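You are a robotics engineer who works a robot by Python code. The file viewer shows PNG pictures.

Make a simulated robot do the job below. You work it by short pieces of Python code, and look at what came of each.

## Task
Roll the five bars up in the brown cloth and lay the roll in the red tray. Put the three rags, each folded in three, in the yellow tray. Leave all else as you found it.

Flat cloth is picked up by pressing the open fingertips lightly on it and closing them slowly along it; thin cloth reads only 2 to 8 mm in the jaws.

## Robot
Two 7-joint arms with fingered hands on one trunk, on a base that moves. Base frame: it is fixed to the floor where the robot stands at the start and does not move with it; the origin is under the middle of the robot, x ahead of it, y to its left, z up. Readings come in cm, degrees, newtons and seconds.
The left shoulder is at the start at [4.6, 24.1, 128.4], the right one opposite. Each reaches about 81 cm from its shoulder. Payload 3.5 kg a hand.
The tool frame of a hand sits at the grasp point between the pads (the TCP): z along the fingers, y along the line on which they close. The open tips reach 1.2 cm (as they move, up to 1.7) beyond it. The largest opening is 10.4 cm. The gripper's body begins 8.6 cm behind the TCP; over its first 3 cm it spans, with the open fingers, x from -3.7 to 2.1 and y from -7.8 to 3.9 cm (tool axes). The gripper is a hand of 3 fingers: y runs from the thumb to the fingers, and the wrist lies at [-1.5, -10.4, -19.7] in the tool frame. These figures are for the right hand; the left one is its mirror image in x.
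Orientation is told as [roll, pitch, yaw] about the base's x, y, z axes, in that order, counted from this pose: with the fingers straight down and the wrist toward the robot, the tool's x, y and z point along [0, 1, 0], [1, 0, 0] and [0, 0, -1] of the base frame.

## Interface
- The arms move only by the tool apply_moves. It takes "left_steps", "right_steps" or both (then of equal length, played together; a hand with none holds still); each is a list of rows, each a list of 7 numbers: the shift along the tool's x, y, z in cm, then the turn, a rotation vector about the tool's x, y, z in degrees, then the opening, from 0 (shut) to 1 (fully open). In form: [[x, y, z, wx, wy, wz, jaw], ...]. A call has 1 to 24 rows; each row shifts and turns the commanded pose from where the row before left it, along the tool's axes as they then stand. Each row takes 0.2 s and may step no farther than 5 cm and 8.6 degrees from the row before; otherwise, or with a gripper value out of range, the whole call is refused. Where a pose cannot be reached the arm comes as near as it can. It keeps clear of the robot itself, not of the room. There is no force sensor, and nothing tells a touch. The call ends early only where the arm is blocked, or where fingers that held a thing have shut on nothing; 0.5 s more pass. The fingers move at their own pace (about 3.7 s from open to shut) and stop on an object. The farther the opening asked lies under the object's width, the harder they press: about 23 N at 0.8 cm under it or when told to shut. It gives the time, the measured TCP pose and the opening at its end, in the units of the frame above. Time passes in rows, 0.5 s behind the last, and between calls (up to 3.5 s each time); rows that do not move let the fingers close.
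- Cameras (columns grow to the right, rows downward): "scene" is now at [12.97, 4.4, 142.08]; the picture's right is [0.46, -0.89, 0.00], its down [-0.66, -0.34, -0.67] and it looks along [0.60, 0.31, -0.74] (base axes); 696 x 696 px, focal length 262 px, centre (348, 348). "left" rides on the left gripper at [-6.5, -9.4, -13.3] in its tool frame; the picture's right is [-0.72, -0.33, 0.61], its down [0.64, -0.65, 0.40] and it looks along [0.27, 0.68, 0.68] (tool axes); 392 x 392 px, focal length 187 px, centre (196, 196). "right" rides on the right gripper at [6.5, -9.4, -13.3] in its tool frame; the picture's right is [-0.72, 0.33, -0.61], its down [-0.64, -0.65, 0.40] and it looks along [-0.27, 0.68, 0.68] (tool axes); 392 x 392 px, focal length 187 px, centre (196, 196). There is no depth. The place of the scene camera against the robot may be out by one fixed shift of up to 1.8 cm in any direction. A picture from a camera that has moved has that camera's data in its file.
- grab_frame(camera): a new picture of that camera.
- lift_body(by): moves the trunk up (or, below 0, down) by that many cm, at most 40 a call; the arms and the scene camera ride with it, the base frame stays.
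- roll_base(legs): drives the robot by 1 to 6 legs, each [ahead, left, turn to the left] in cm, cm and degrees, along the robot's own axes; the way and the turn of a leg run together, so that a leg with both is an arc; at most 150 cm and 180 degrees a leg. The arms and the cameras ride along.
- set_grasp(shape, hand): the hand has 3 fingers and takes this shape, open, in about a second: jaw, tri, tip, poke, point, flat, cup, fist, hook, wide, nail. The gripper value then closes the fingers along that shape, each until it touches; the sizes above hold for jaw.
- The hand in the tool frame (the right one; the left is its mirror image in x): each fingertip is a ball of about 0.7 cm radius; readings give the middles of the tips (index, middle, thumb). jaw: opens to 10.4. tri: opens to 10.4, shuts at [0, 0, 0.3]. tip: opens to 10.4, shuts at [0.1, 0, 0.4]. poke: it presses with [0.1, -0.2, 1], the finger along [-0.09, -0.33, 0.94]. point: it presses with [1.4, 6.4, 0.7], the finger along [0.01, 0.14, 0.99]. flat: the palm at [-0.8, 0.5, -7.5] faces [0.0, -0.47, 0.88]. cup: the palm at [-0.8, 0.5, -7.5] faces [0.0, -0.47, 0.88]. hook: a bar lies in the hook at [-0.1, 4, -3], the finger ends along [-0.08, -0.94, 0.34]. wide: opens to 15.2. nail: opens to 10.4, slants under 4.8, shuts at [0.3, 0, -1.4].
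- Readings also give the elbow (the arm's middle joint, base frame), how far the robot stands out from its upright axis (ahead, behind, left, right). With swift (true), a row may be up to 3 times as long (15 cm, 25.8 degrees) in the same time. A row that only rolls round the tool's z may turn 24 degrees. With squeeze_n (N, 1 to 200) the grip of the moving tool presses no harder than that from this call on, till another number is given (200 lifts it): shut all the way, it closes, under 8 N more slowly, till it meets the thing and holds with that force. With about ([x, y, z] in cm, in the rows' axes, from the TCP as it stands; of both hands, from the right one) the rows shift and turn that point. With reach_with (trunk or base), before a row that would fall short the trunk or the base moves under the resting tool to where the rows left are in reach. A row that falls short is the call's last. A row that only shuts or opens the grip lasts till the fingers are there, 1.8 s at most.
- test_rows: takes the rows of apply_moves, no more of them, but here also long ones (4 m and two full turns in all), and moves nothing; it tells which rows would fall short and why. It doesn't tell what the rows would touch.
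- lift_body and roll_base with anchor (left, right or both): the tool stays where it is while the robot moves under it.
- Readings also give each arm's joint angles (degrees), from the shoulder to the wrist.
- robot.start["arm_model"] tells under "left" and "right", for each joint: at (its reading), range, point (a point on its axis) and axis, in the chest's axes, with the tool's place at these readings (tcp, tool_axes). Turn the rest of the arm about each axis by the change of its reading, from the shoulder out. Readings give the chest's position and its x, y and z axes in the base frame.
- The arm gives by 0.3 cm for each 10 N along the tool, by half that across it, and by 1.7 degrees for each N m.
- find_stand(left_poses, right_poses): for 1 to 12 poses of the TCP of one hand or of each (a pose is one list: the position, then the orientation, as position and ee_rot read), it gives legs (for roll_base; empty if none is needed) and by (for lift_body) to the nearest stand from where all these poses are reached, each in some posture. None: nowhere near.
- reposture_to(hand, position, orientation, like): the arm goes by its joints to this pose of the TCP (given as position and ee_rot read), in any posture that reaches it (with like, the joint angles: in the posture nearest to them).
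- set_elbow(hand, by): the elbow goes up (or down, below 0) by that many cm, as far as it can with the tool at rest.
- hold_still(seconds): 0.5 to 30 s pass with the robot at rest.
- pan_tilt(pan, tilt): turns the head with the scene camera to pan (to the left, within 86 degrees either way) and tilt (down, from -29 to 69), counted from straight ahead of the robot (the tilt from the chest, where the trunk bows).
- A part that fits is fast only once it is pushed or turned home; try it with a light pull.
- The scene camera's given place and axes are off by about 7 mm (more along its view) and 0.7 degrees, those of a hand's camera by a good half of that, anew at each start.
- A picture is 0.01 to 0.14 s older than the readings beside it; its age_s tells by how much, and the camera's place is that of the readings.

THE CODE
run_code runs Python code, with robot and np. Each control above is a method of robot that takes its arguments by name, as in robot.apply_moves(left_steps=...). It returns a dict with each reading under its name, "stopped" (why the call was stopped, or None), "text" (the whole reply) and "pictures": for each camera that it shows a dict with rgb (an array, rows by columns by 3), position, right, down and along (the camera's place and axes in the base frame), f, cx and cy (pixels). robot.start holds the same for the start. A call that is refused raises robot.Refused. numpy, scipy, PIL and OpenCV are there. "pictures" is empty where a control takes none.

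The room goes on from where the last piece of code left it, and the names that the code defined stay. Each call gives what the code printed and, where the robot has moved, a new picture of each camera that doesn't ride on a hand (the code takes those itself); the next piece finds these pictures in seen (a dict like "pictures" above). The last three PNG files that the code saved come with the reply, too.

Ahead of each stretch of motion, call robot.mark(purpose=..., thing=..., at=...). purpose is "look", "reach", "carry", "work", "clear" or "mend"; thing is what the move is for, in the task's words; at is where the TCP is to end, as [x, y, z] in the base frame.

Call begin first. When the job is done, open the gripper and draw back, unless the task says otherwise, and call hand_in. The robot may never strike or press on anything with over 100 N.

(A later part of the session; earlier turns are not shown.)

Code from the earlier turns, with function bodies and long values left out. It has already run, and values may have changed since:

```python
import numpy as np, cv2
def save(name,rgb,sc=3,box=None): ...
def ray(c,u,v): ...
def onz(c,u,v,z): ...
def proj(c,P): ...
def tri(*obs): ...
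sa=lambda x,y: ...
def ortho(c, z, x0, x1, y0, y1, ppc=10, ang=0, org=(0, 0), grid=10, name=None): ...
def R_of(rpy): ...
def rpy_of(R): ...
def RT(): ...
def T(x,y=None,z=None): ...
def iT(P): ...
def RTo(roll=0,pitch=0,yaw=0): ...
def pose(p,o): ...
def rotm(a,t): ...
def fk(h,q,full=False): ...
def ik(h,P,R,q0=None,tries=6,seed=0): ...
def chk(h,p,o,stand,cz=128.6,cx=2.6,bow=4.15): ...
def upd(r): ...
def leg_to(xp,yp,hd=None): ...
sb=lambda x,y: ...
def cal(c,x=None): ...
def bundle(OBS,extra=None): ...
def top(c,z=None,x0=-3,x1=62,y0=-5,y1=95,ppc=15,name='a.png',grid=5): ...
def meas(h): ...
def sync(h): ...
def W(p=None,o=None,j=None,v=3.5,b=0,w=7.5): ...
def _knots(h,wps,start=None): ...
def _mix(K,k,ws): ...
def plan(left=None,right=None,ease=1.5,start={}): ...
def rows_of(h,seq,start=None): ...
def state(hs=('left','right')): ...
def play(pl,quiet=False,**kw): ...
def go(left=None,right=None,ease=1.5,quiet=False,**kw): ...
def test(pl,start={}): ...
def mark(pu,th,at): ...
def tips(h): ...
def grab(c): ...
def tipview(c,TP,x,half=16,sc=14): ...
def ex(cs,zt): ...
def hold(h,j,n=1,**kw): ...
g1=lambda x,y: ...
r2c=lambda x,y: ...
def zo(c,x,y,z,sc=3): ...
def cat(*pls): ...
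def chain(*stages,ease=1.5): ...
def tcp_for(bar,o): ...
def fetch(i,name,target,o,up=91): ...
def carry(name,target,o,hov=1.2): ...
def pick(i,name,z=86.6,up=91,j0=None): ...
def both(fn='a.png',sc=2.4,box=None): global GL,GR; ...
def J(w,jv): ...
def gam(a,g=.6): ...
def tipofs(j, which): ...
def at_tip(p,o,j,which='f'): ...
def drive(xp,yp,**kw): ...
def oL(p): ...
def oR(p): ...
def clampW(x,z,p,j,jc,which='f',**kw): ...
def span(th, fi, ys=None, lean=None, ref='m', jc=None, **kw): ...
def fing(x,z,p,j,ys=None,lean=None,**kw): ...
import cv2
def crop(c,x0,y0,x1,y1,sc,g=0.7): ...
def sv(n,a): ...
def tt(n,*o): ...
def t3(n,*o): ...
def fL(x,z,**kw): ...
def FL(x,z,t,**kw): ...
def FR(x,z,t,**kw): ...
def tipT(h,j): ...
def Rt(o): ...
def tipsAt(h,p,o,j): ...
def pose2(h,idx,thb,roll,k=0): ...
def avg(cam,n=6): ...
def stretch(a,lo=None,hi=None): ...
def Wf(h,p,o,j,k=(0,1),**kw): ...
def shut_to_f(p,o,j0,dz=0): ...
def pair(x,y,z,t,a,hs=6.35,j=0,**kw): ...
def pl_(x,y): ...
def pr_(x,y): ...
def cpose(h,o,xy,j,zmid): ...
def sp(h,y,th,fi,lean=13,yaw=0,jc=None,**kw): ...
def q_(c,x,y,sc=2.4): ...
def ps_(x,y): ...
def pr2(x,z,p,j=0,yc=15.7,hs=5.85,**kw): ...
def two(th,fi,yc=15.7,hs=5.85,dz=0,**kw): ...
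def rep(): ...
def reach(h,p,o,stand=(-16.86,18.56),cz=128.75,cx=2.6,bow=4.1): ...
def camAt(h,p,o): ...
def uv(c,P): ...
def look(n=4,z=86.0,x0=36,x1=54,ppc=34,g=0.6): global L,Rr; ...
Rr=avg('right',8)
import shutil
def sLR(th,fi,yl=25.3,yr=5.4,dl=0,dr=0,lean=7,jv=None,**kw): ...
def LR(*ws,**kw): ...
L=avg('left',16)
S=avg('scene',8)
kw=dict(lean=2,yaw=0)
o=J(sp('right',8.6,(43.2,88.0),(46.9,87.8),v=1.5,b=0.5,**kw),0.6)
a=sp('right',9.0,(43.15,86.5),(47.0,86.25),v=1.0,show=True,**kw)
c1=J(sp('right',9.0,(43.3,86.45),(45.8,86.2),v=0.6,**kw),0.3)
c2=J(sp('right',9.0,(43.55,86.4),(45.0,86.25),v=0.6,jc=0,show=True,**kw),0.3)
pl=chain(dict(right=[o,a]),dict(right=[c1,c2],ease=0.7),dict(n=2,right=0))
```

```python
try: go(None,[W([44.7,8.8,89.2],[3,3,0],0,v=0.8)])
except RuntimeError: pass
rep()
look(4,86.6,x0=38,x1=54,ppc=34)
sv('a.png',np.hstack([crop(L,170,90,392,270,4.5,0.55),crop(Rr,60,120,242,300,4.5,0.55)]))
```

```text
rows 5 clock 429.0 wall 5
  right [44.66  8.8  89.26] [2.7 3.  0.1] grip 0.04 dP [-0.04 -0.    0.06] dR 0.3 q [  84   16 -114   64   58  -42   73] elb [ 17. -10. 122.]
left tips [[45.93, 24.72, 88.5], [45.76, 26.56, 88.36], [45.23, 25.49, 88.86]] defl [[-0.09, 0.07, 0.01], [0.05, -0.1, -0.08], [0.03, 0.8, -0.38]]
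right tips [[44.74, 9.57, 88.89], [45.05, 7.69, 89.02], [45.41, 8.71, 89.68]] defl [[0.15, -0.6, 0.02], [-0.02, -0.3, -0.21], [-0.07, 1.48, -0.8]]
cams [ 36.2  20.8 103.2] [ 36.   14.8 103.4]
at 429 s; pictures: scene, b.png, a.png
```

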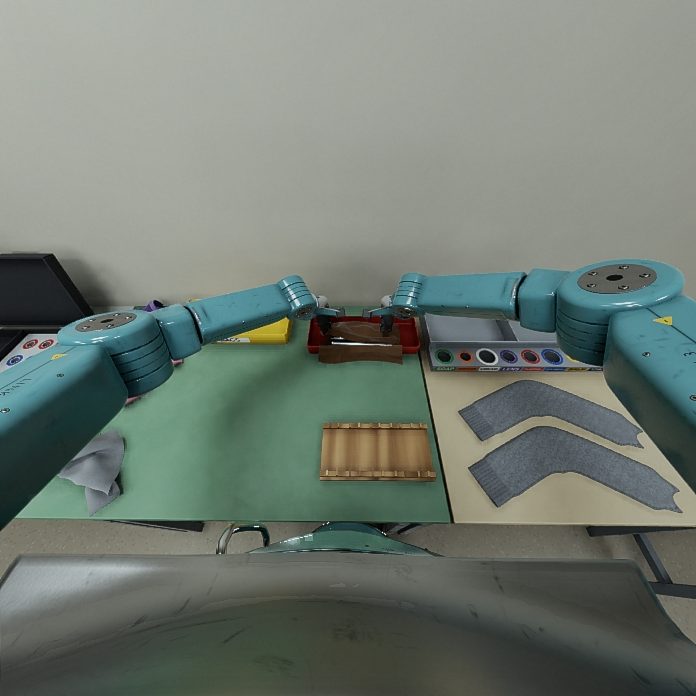

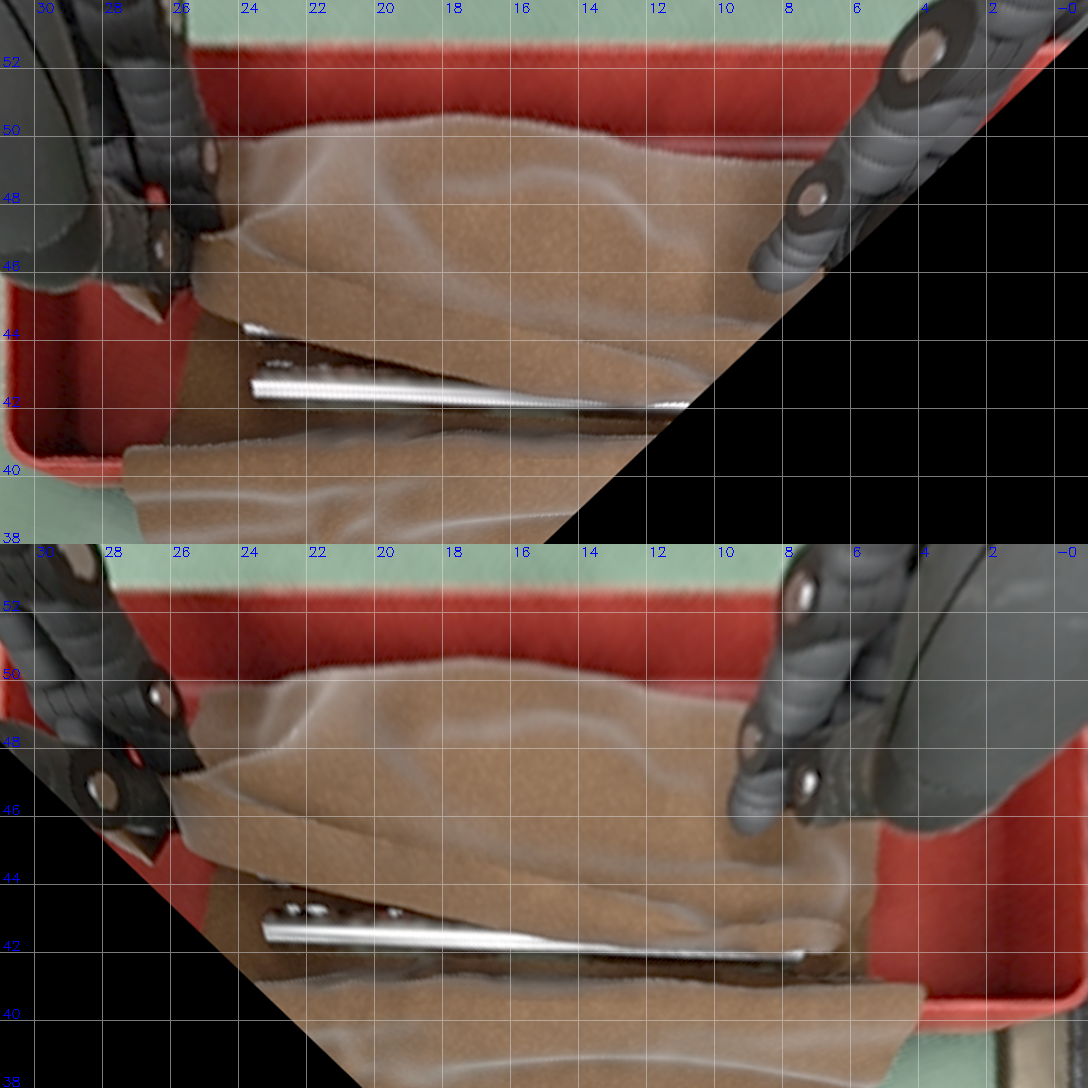

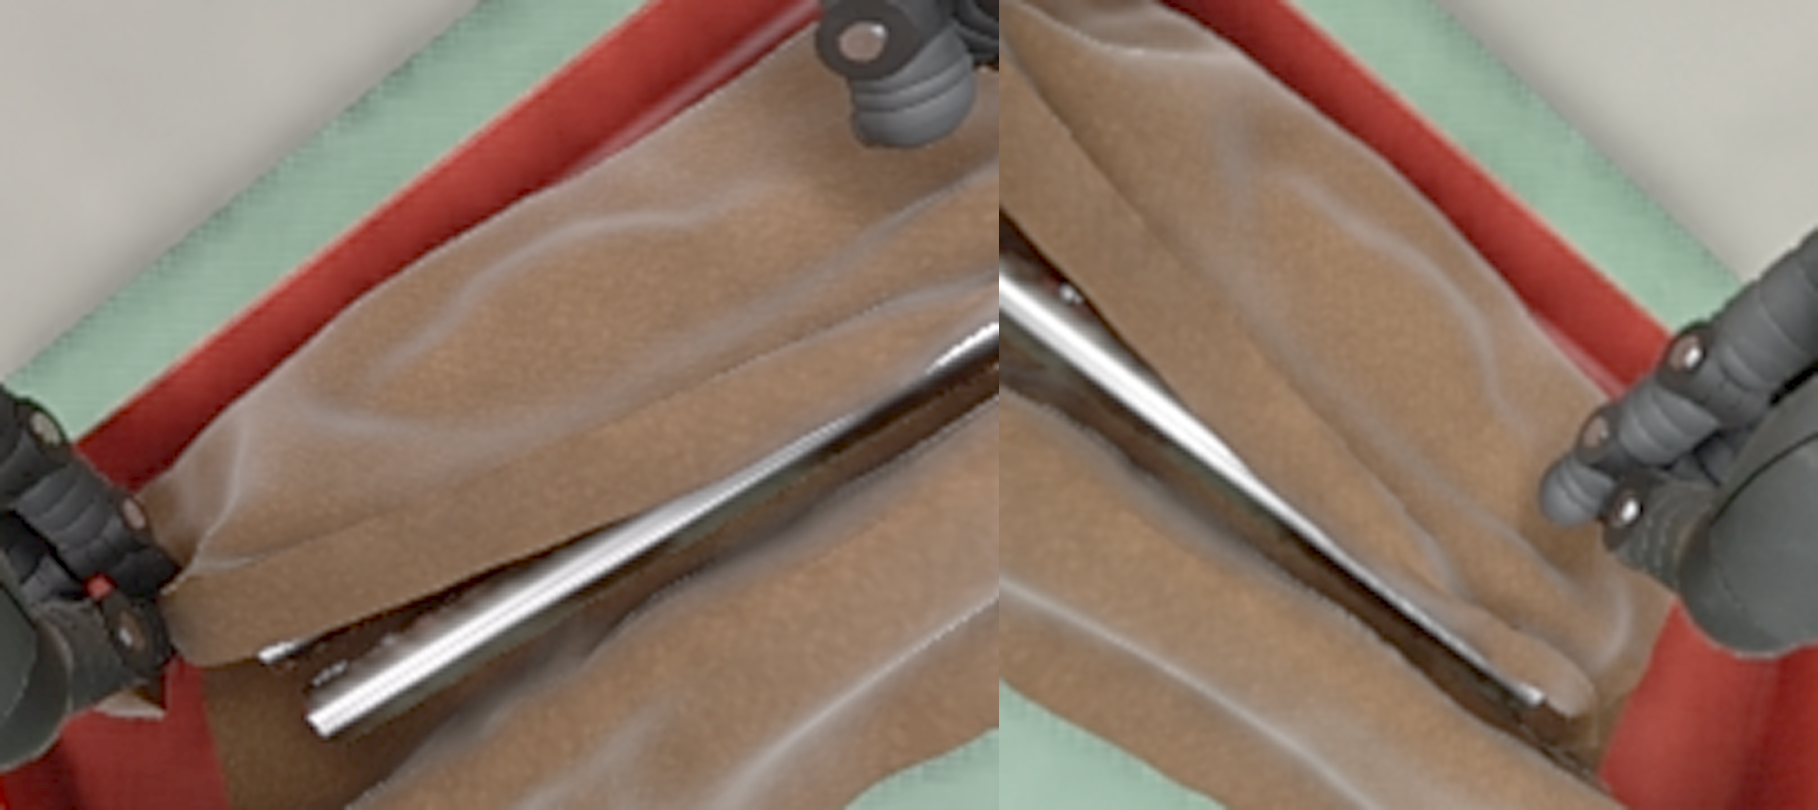

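```python
mark('work','brown cloth: lay the inner end over the rear bar',[42.8,25.4,87])
hR=sp('right',9.4,(36.8,89.9),(42.2,88.6),lean=8,v=2.0)
mR=W([41.5,9.2,90.2],[6,8,0],2.4,v=2,b=1)
pl=plan([W([43.0,25.5,88.6],[-7,12,0],0,v=0.8,b=0.7),W([42.6,25.5,87.0],[-7,18,0],0,v=0.8)],[mR,hR])
try: play(pl)
except RuntimeError: pass
rep()
look(4,86.2,x0=38,x1=54,ppc=34)
sv('a.png',np.hstack([crop(L,170,90,392,270,4.5,0.55),crop(Rr,0,70,222,250,4.5,0.55)]))
```

```text
rows 9 clock 431.4 wall 13
  left [42.63 25.46 87.02] [-7.2 18.1  0. ] grip 0.04 dP [ 0.03 -0.04  0.02] dR 0.2 q [ 71   4 -85  40  64 -56  43] elb [ 16.  43. 117.]
  right [39.62  9.39 89.69] [ 8.  11.6  0.1] grip 3.86 dP [ 0.   -0.01  0.02] dR 0.1 q [  85   22 -112   74   65  -45   71] elb [ 16. -13. 123.]
left tips [[43.27, 24.72, 86.5], [42.96, 26.49, 86.45], [42.69, 25.49, 87.04]] defl [[-0.09, 0.07, 0.01], [-0.02, -0.21, -0.07], [0.03, 0.8, -0.38]]
right tips [[42.15, 10.03, 88.9], [42.2, 8.32, 88.56], [36.72, 9.43, 90.03]] defl [[-0.01, -0.11, -0.03], [-0.05, 0.01, 0.05], [0.01, -0.11, -0.09]]
cams [ 37.9  20.7 103.2] [ 33.2  14.1 105.4]
at 431 s; pictures: scene, b.png, a.png
```

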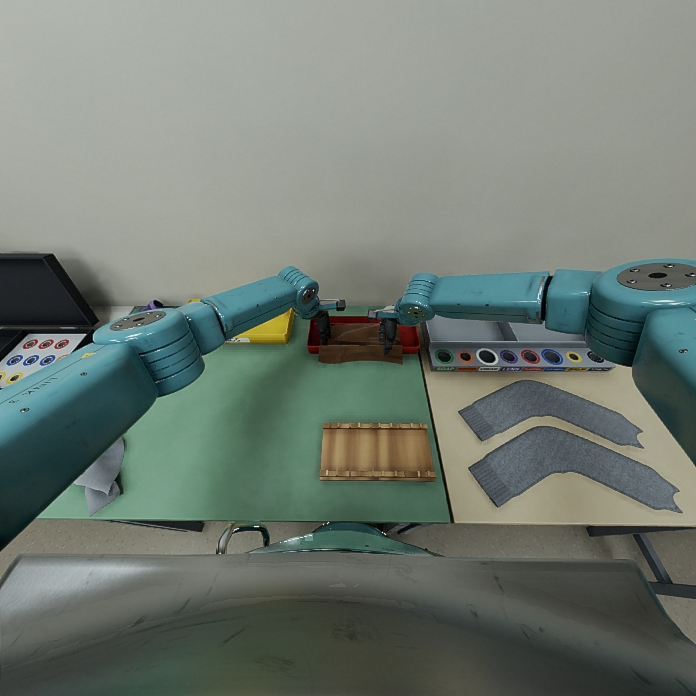

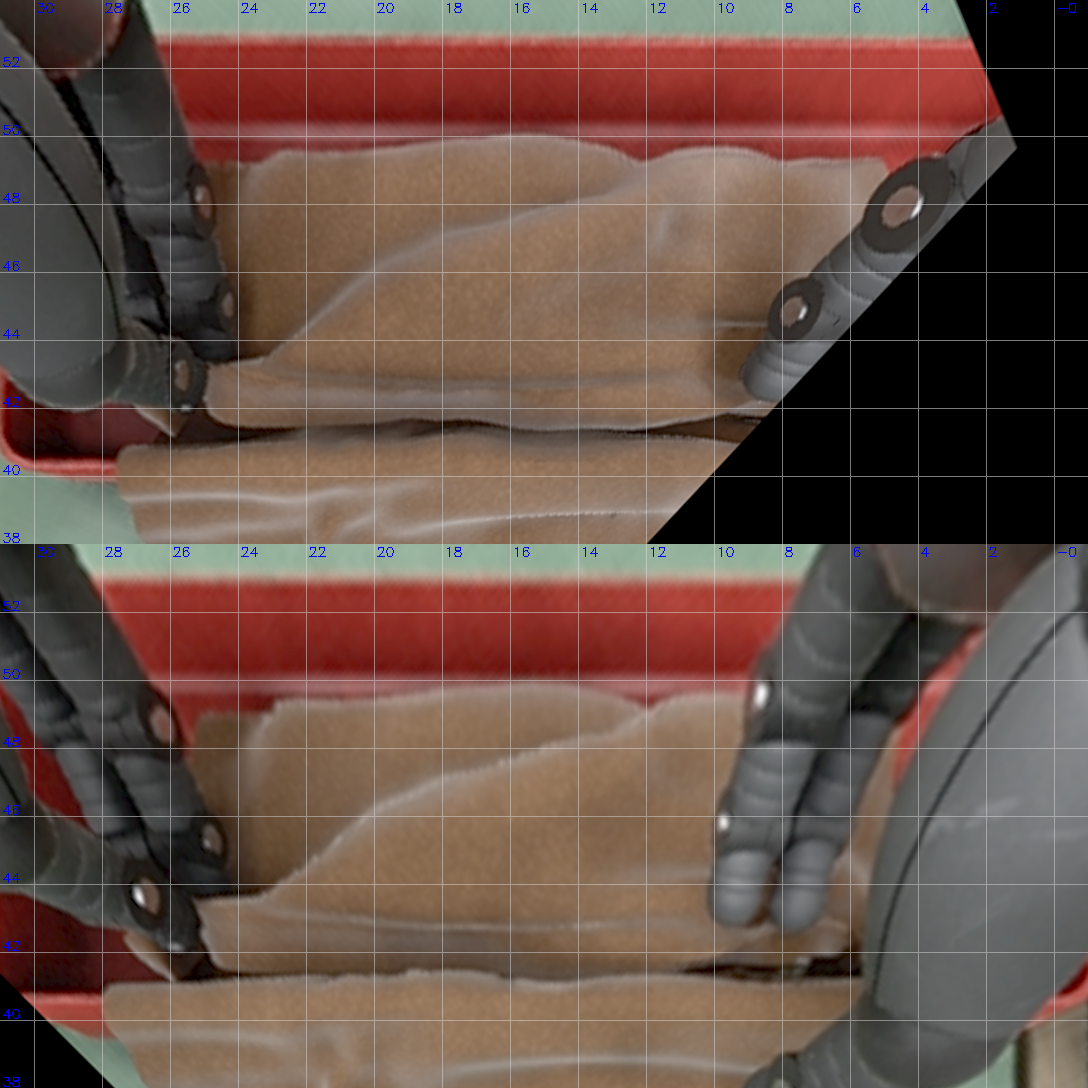

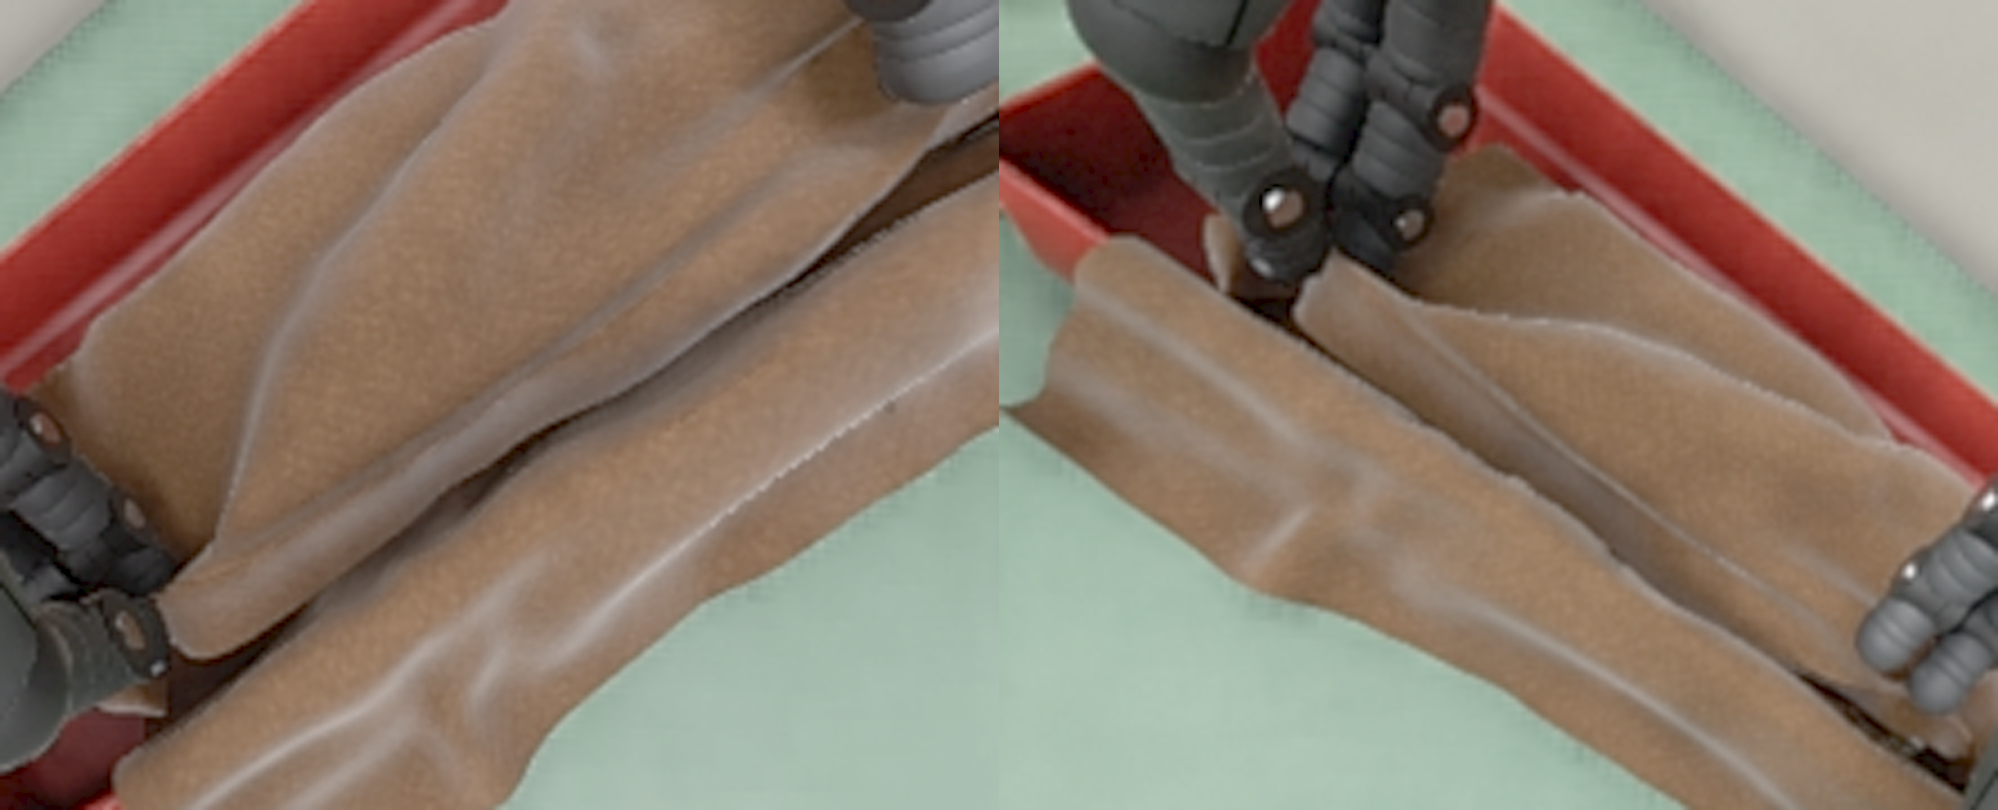

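```python
mark('work','brown cloth: tuck the inner end down behind the bars',[40,22.3,86.5])
kw=dict(yl=22.2,yr=9.6,lean=11,dl=0.2,dr=0.0)
s0=sLR((36.4,89.7),(41.9,88.3),v=2.0,b=0.8,**kw)
s1=sLR((36.3,87.9),(41.8,86.5),v=1.2,b=0.3,**kw)
s2=sLR((36.9,87.2),(42.4,85.8),v=0.45,b=0.3,**kw)
s3=sLR((37.45,86.7),(42.95,85.3),v=0.45,**kw)
pl=chain(dict(left=[J(W([43.1,25.6,87.1],[-7,16,0],1.3,v=1),0.6)],ease=0.5),
  dict(left=[W([43.2,26.0,89.4],[-7,14,0],1.7,v=1.4,b=1),W([40.6,23.5,90.4],[-10,12,0],3.6,v=2,b=1),s0[0]]))
play(pl)
look(3,86.2,x0=38,x1=54,ppc=34);shutil.copy('b.png','a.png')
pl=plan([s1[0],s2[0],s3[0]],[s1[1],s2[1],s3[1]]);play(pl);rep()
look(4,86.0,x0=38,x1=54,ppc=34)
```

```text
rows 11 clock 433.8 wall 7
  left [39.46 22.19 89.49] [-10.8  11.9  -0.1] grip 4.02 dP [-0.   -0.01  0.05] dR 0.3 q [ 71  14 -88  67  52 -57  66] elb [ 15.  48. 117.]
cams [ 33.1  18.3 105.4] [ 33.2  14.1 105.4]
rows 7 clock 435.7 wall 16
  left [40.52 22.15 86.89] [-10.7  11.2  -0.1] grip 4.21 dP [ 0.   -0.05  0.45] dR 0.7 q [ 69  10 -88  58  52 -52  63] elb [ 15.  46. 116.]
  right [40.55  9.75 87.45] [11.1 10.3  0.2] grip 3.86 dP [0.24 0.15 1.01] dR 1.5 q [  82   20 -112   68   66  -39   70] elb [ 16. -12. 121.]
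left tips [[43.23, 21.49, 86.12], [43.05, 23.06, 85.87], [37.56, 22.1, 87.14]] defl [[0.0, 0.0, -0.03], [-0.11, -0.13, -0.05], [0.0, -0.09, -0.01]]
right tips [[43.11, 10.41, 86.75], [42.8, 8.86, 86.61], [37.65, 9.8, 87.73]] defl [[-0.01, -0.17, -0.03], [0.14, -0.45, -0.14], [0.01, -0.05, -0.09]]
cams [ 33.9  18.3 102.7] [ 33.9  13.6 103.2]
at 436 s; pictures: scene, a.png, b.png
```

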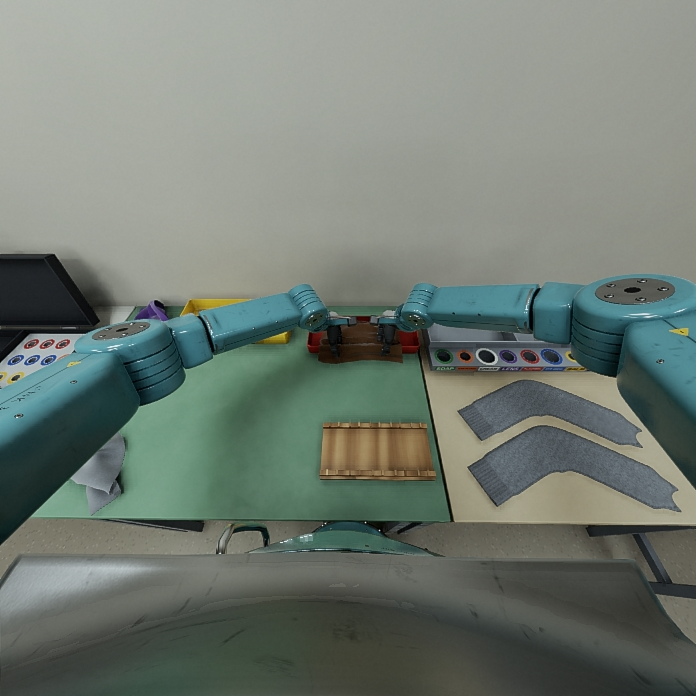

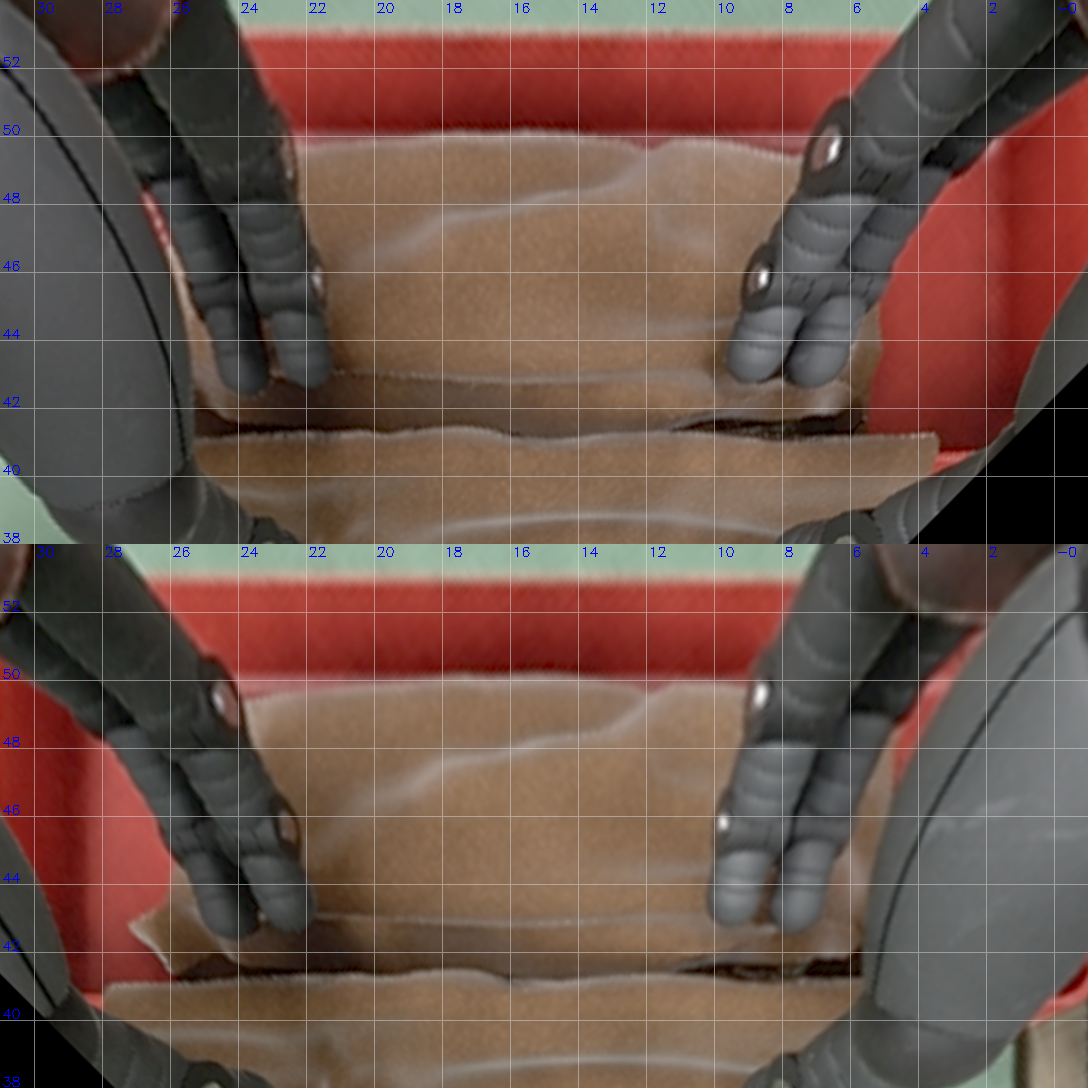

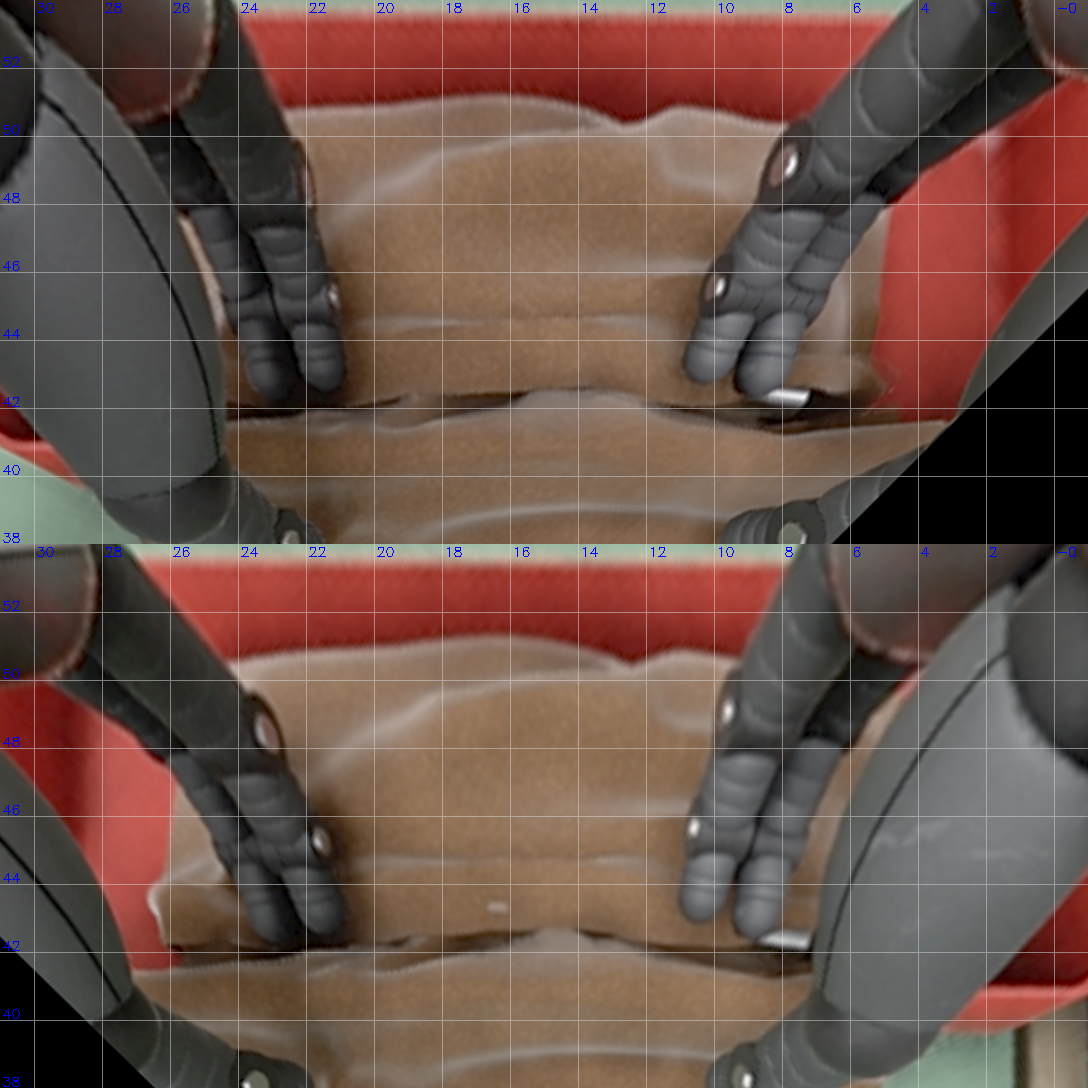

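```python
mark('reach','brown cloth: the tail corners',[36.5,25,90])
uL=sp('left',22.2,(37.3,90.0),(42.8,88.6),lean=11,v=1.4,b=1);uR=sp('right',9.6,(37.3,90.0),(42.8,88.6),lean=11,v=1.4,b=1)
pl=plan([uL,W([36.8,25.0,90.2],[-4,-15,0],3.6,v=2)],[uR,W([36.8,6.0,90.2],[4,-15,0],3.6,v=2)])
play(pl);rep()
look(5,85.0,x0=32,x1=54,ppc=30)
sv('a.png',np.hstack([crop(L,130,100,392,330,3.5),crop(Rr,0,100,262,330,3.5)]))
```

```text
rows 8 clock 438.0 wall 12
  left [36.79 25.05 90.28] [ -3.9 -15.2  -0.2] grip 3.71 dP [-0.01  0.05  0.08] dR 0.3 q [ 65  24 -96  95   6 -67  95] elb [ 13.  53. 114.]
  right [36.76  5.99 90.21] [  3.9 -15.    0.2] grip 3.82 dP [-0.04 -0.01  0.01] dR 0.2 q [  78   35 -114  102    8  -59  108] elb [ 13. -19. 120.]
left tips [[39.32, 24.36, 90.58], [39.4, 26.13, 90.47], [34.36, 25.03, 89.31]] defl [[-0.06, 0.02, 0.04], [0.02, 0.06, 0.04], [-0.01, -0.05, -0.04]]
right tips [[39.27, 6.61, 90.52], [39.34, 4.91, 90.39], [34.25, 6.04, 89.26]] defl [[-0.01, 0.0, 0.01], [-0.02, 0.03, 0.04], [0.04, -0.12, -0.07]]
cams [ 24.   19.6 101. ] [ 24.1  11.6 101. ]
at 438 s; pictures: scene, b.png, a.png
```

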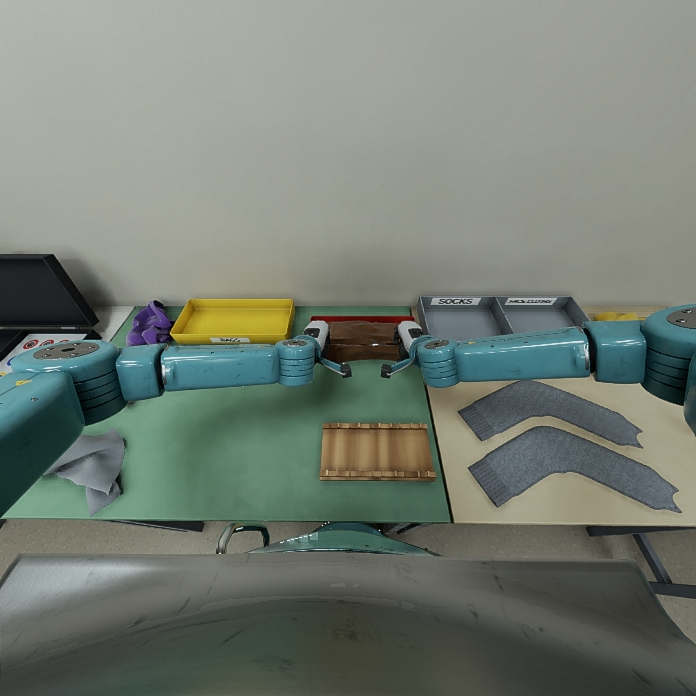

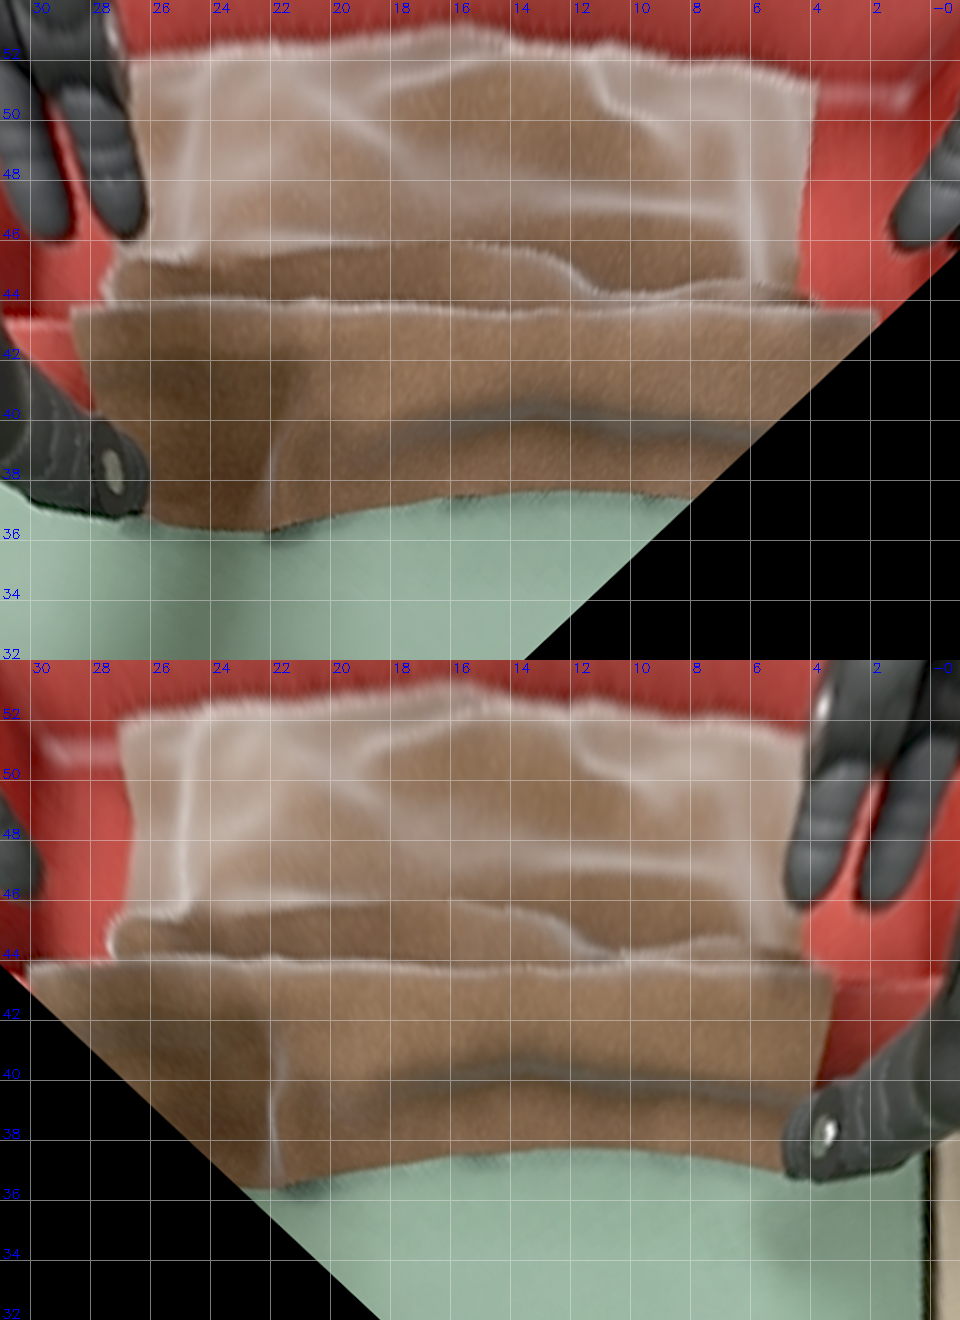

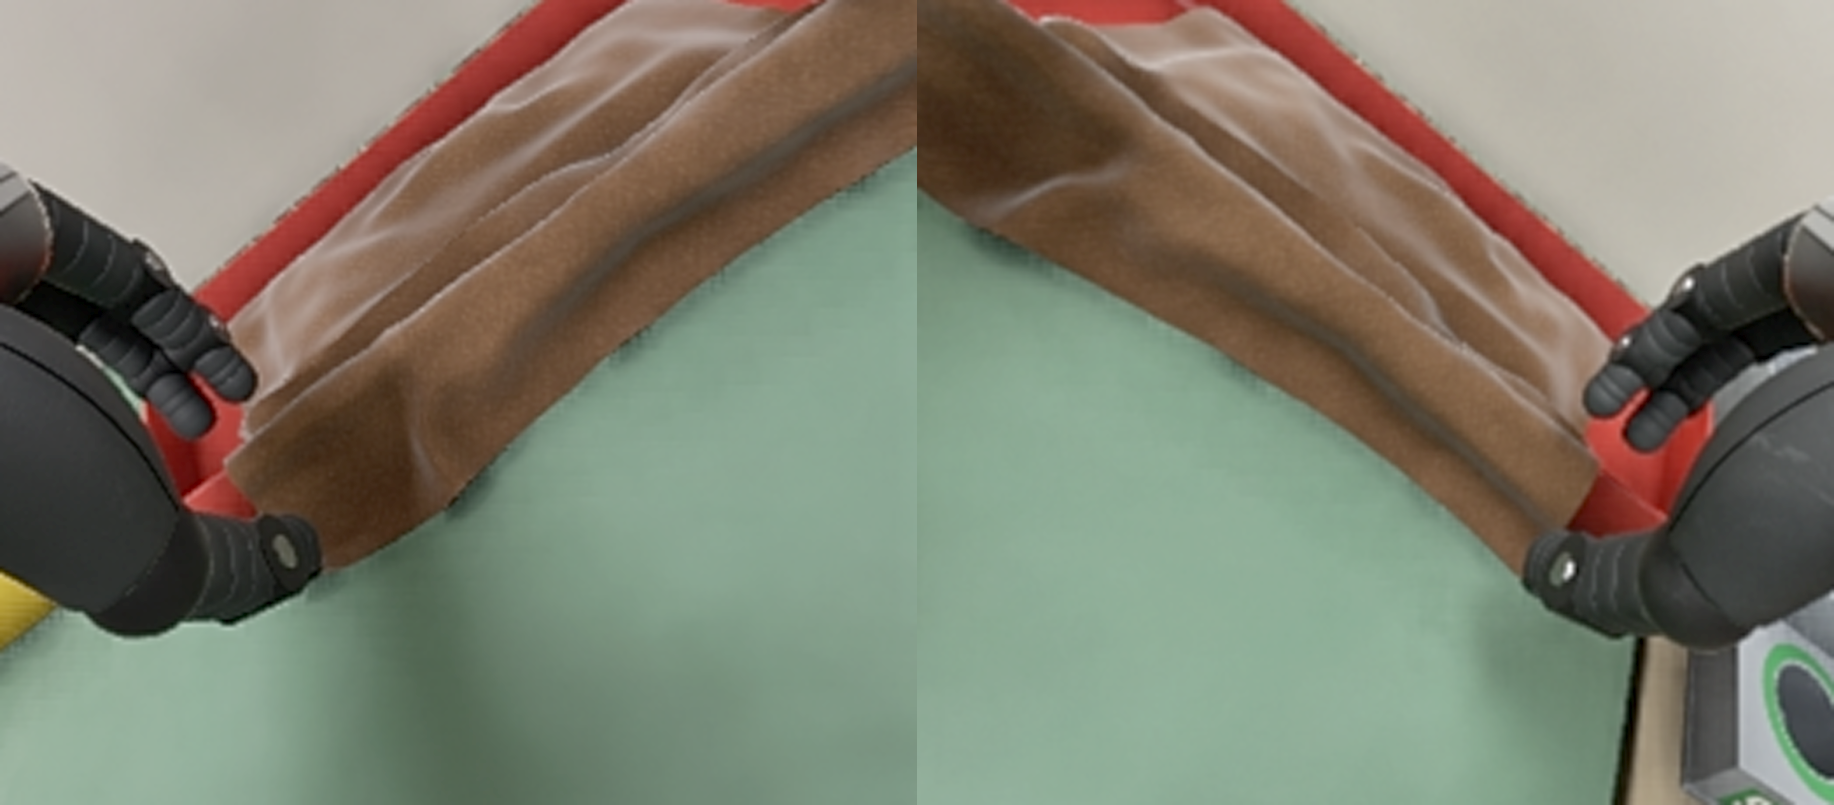

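```python
mark('reach','brown cloth: the tail where it lies over the rim',[40.6,25.6,87.3])
kw=dict(yl=25.6,yr=6.2,lean=3)
u=sLR((38.5,89.6),(42.4,89.6),v=2,b=1,**kw)
a=sLR((38.65,86.95),(42.45,86.85),v=1.2,show=True,**kw)
pl=plan([u[0],a[0]],[u[1],a[1]]);play(pl)
r=hold(['left','right'],0.0,1,squeeze_n=4);rep()
look(3,87.4,x0=34,x1=52,ppc=30)
sv('a.png',np.hstack([crop(L,130,130,330,330,4.5),crop(Rr,62,130,262,330,4.5)]))
```

```text
left [4.058e+01 8.729e+01 4.000e-02 2.350e+00]
right [4.058e+01 8.729e+01 4.000e-02 2.350e+00]
rows 6 clock 439.7 wall 3
  left [40.63 25.6  87.32] [-3.1 -0.2 -0. ] grip 2.3 dP [ 0.05 -0.    0.03] dR 0.3 q [ 69  17 -94  73  33 -56  78] elb [ 15.  50. 116.]
  right [40.55  6.22 87.31] [ 3.  -0.2 -0. ] grip 2.18 dP [-0.03  0.02  0.02] dR 0.2 q [  83   25 -116   80   39  -44   89] elb [ 15. -15. 122.]
rows 1 clock 441.3 wall 6
  left [40.65 25.56 87.39] [-3.1 -0.2 -0.1] grip 0.0 dP [ 0.07 -0.04  0.1 ] dR 0.3 q [ 69  17 -94  73  33 -56  78] elb [ 15.  50. 116.]
  right [40.55  6.24 87.36] [ 3.  -0.2 -0. ] grip 0.0 dP [-0.02  0.04  0.07] dR 0.2 q [  83   25 -116   80   39  -44   89] elb [ 15. -15. 122.]
left tips [[41.03, 24.95, 86.92], [41.14, 26.59, 86.87], [39.43, 25.54, 86.99]] defl [[0.02, -0.32, 0.12], [-0.04, -0.21, 0.09], [0.0, -0.47, 0.06]]
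right tips [[40.96, 6.81, 86.89], [41.13, 5.09, 86.77], [39.26, 6.27, 86.85]] defl [[-0.06, -0.29, 0.12], [-0.08, -0.12, 0.15], [0.0, -0.54, 0.17]]
cams [ 31.1  19.8 100.9] [ 31.1  12.1 101. ]
at 441 s; pictures: scene, b.png, a.png
```

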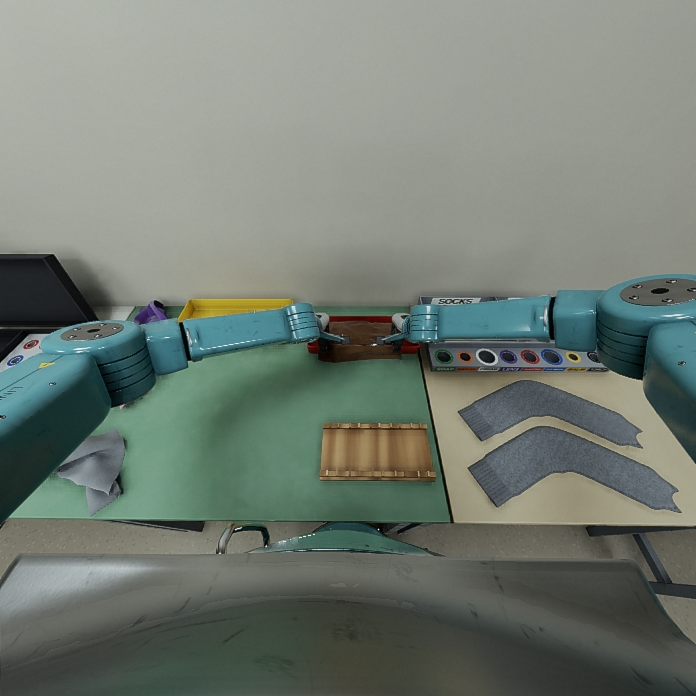

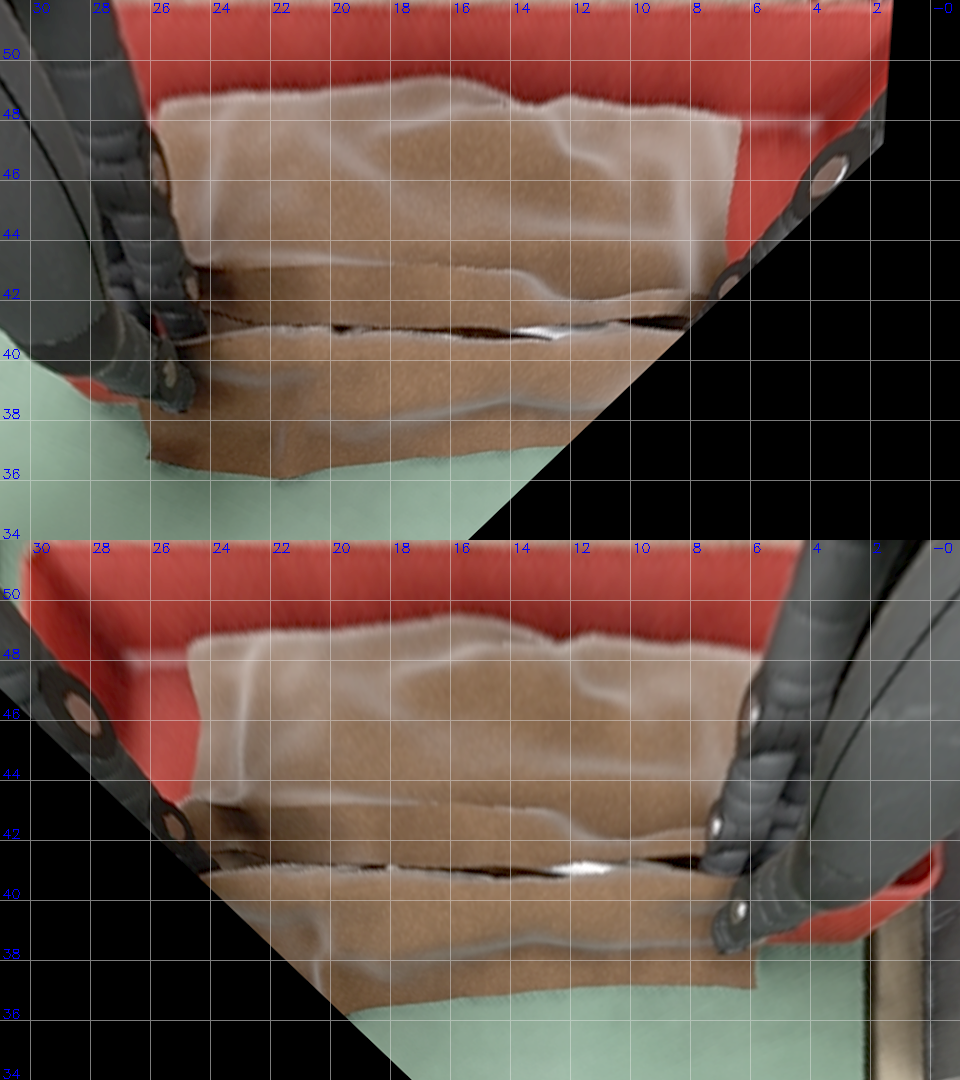

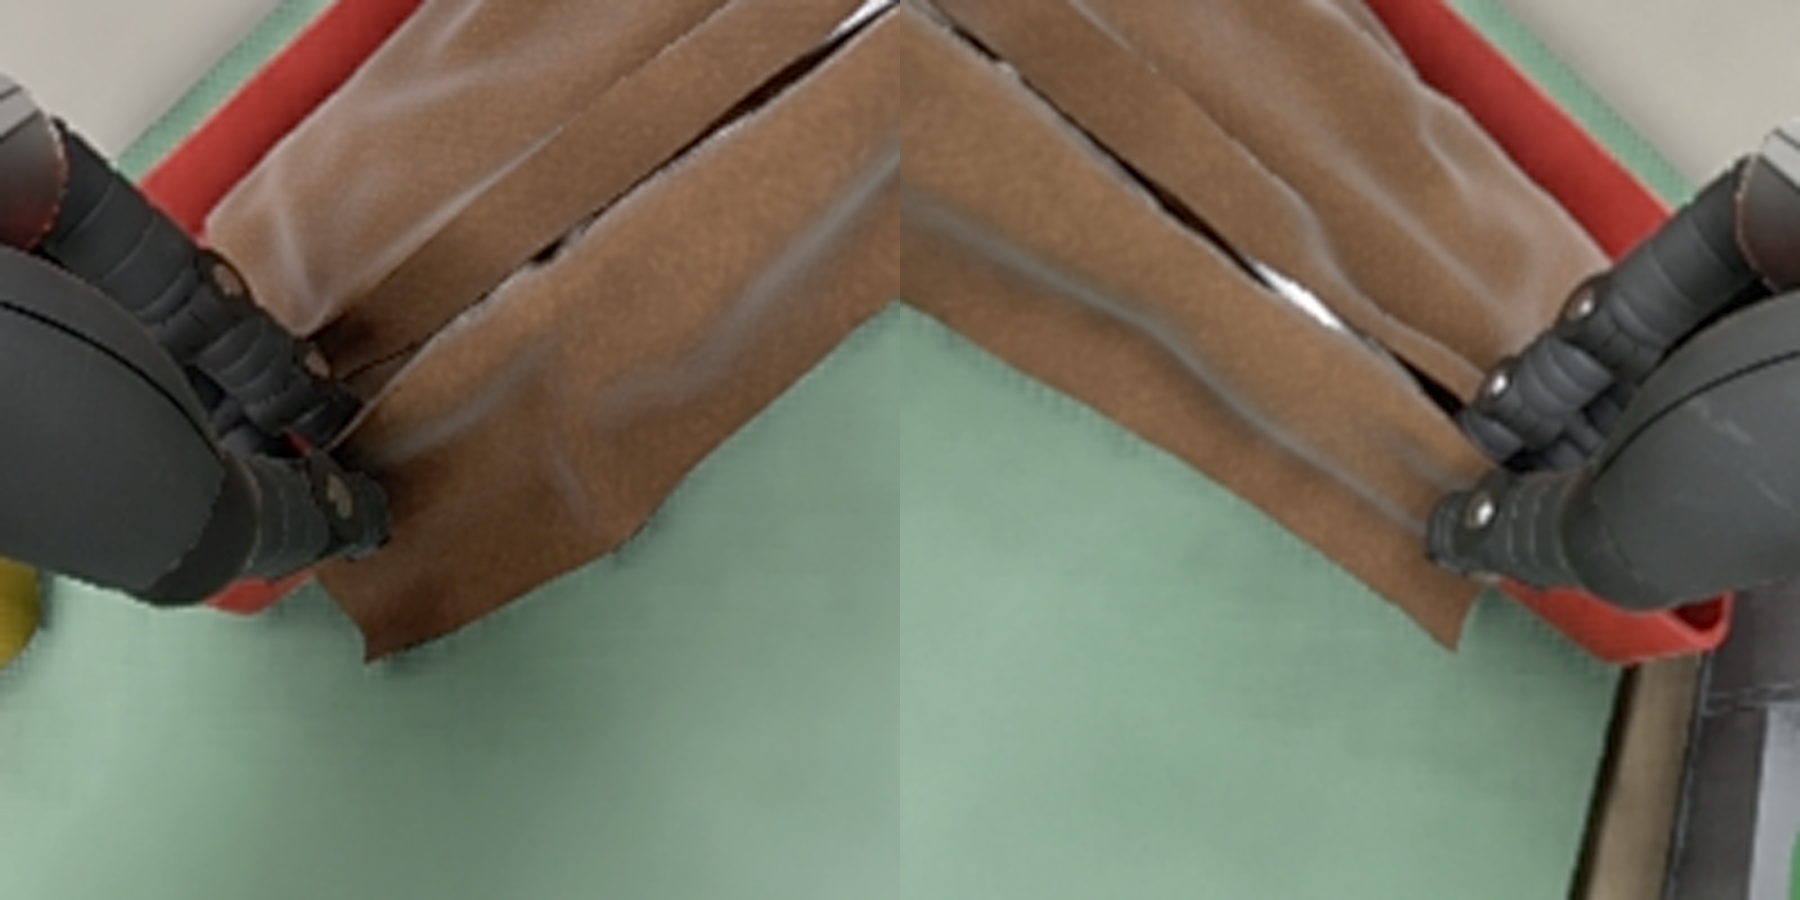

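```python
mark('work','brown cloth: stroke the inner layer tight toward the rear gap',[45,21.3,86.6])
kw=dict(yl=25.6,yr=6.2,lean=3)
o=sLR((38.9,87.0),(41.7,86.9),v=1,jv=0.6,**kw)
u=sLR((38.9,89.6),(41.9,89.6),v=1.5,b=1.5,**kw)
k2=dict(yl=21.5,yr=9.6,lean=12)
m=sLR((46.6,88.7),(49.0,88.7),v=2.5,b=1,**k2)
d=sLR((46.9,86.25),(49.3,86.1),v=1.2,**k2)
e=sLR((43.9,86.25),(46.3,86.1),v=0.6,**k2)
pl=chain(LR(o,ease=0.5),LR(u,m,d));play(pl,squeeze_n=200);rep()
pl=chain(LR(e));play(pl);rep()
look(4,86.0,x0=38,x1=54,ppc=34)
sv('a.png',np.hstack([crop(L,170,110,392,310,4.5,0.55),crop(Rr,0,110,222,310,4.5,0.55)]))
```

```text
rows 12 clock 445.1 wall 11
  left [48.17 21.47 86.99] [-12.   -3.1  -0.1] grip 0.94 dP [ 0.07 -0.03  0.35] dR 0.3 q [ 69   1 -90  38  45 -35  62] elb [ 15.  41. 116.]
  right [48.13  9.64 87.04] [12.1 -3.2  0.1] grip 1.01 dP [0.03 0.04 0.4 ] dR 0.4 q [  79   13 -115   51   56  -25   75] elb [ 16.  -9. 120.]
left tips [[49.42, 20.86, 86.81], [49.11, 22.47, 86.71], [47.04, 21.38, 86.68]] defl [[0.06, 0.07, -0.01], [-0.05, -0.25, -0.27], [-0.03, 0.07, -0.08]]
right tips [[49.44, 10.32, 86.88], [49.36, 8.69, 86.49], [47.01, 9.69, 86.79]] defl [[0.01, 0.13, -0.01], [0.04, 0.02, 0.02], [0.01, 0.08, -0.15]]
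rows 7 clock 447.0 wall 16
  left [45.2  21.48 86.95] [-12.1  -3.1  -0.1] grip 0.86 dP [ 0.1  -0.02  0.31] dR 0.3 q [ 67   8 -90  55  35 -41  74] elb [ 15.  45. 115.]
  right [45.06  9.73 86.93] [12.1 -3.2  0.1] grip 1.21 dP [-0.04  0.13  0.29] dR 0.4 q [  79   19 -114   64   42  -30   88] elb [ 16. -12. 120.]
left tips [[46.45, 20.87, 86.77], [46.63, 22.47, 86.31], [43.87, 21.42, 86.44]] defl [[0.06, 0.07, -0.01], [0.02, 0.22, 0.11], [0.03, -0.14, 0.1]]
right tips [[45.85, 10.42, 86.89], [46.29, 8.78, 86.38], [43.86, 9.7, 86.68]] defl [[0.06, -0.38, -0.15], [0.04, 0.02, 0.02], [-0.06, 0.01, -0.17]]
cams [ 34.9  18.  100.7] [ 34.9  13.4 100.9]
at 447 s; pictures: scene, b.png, a.png
```

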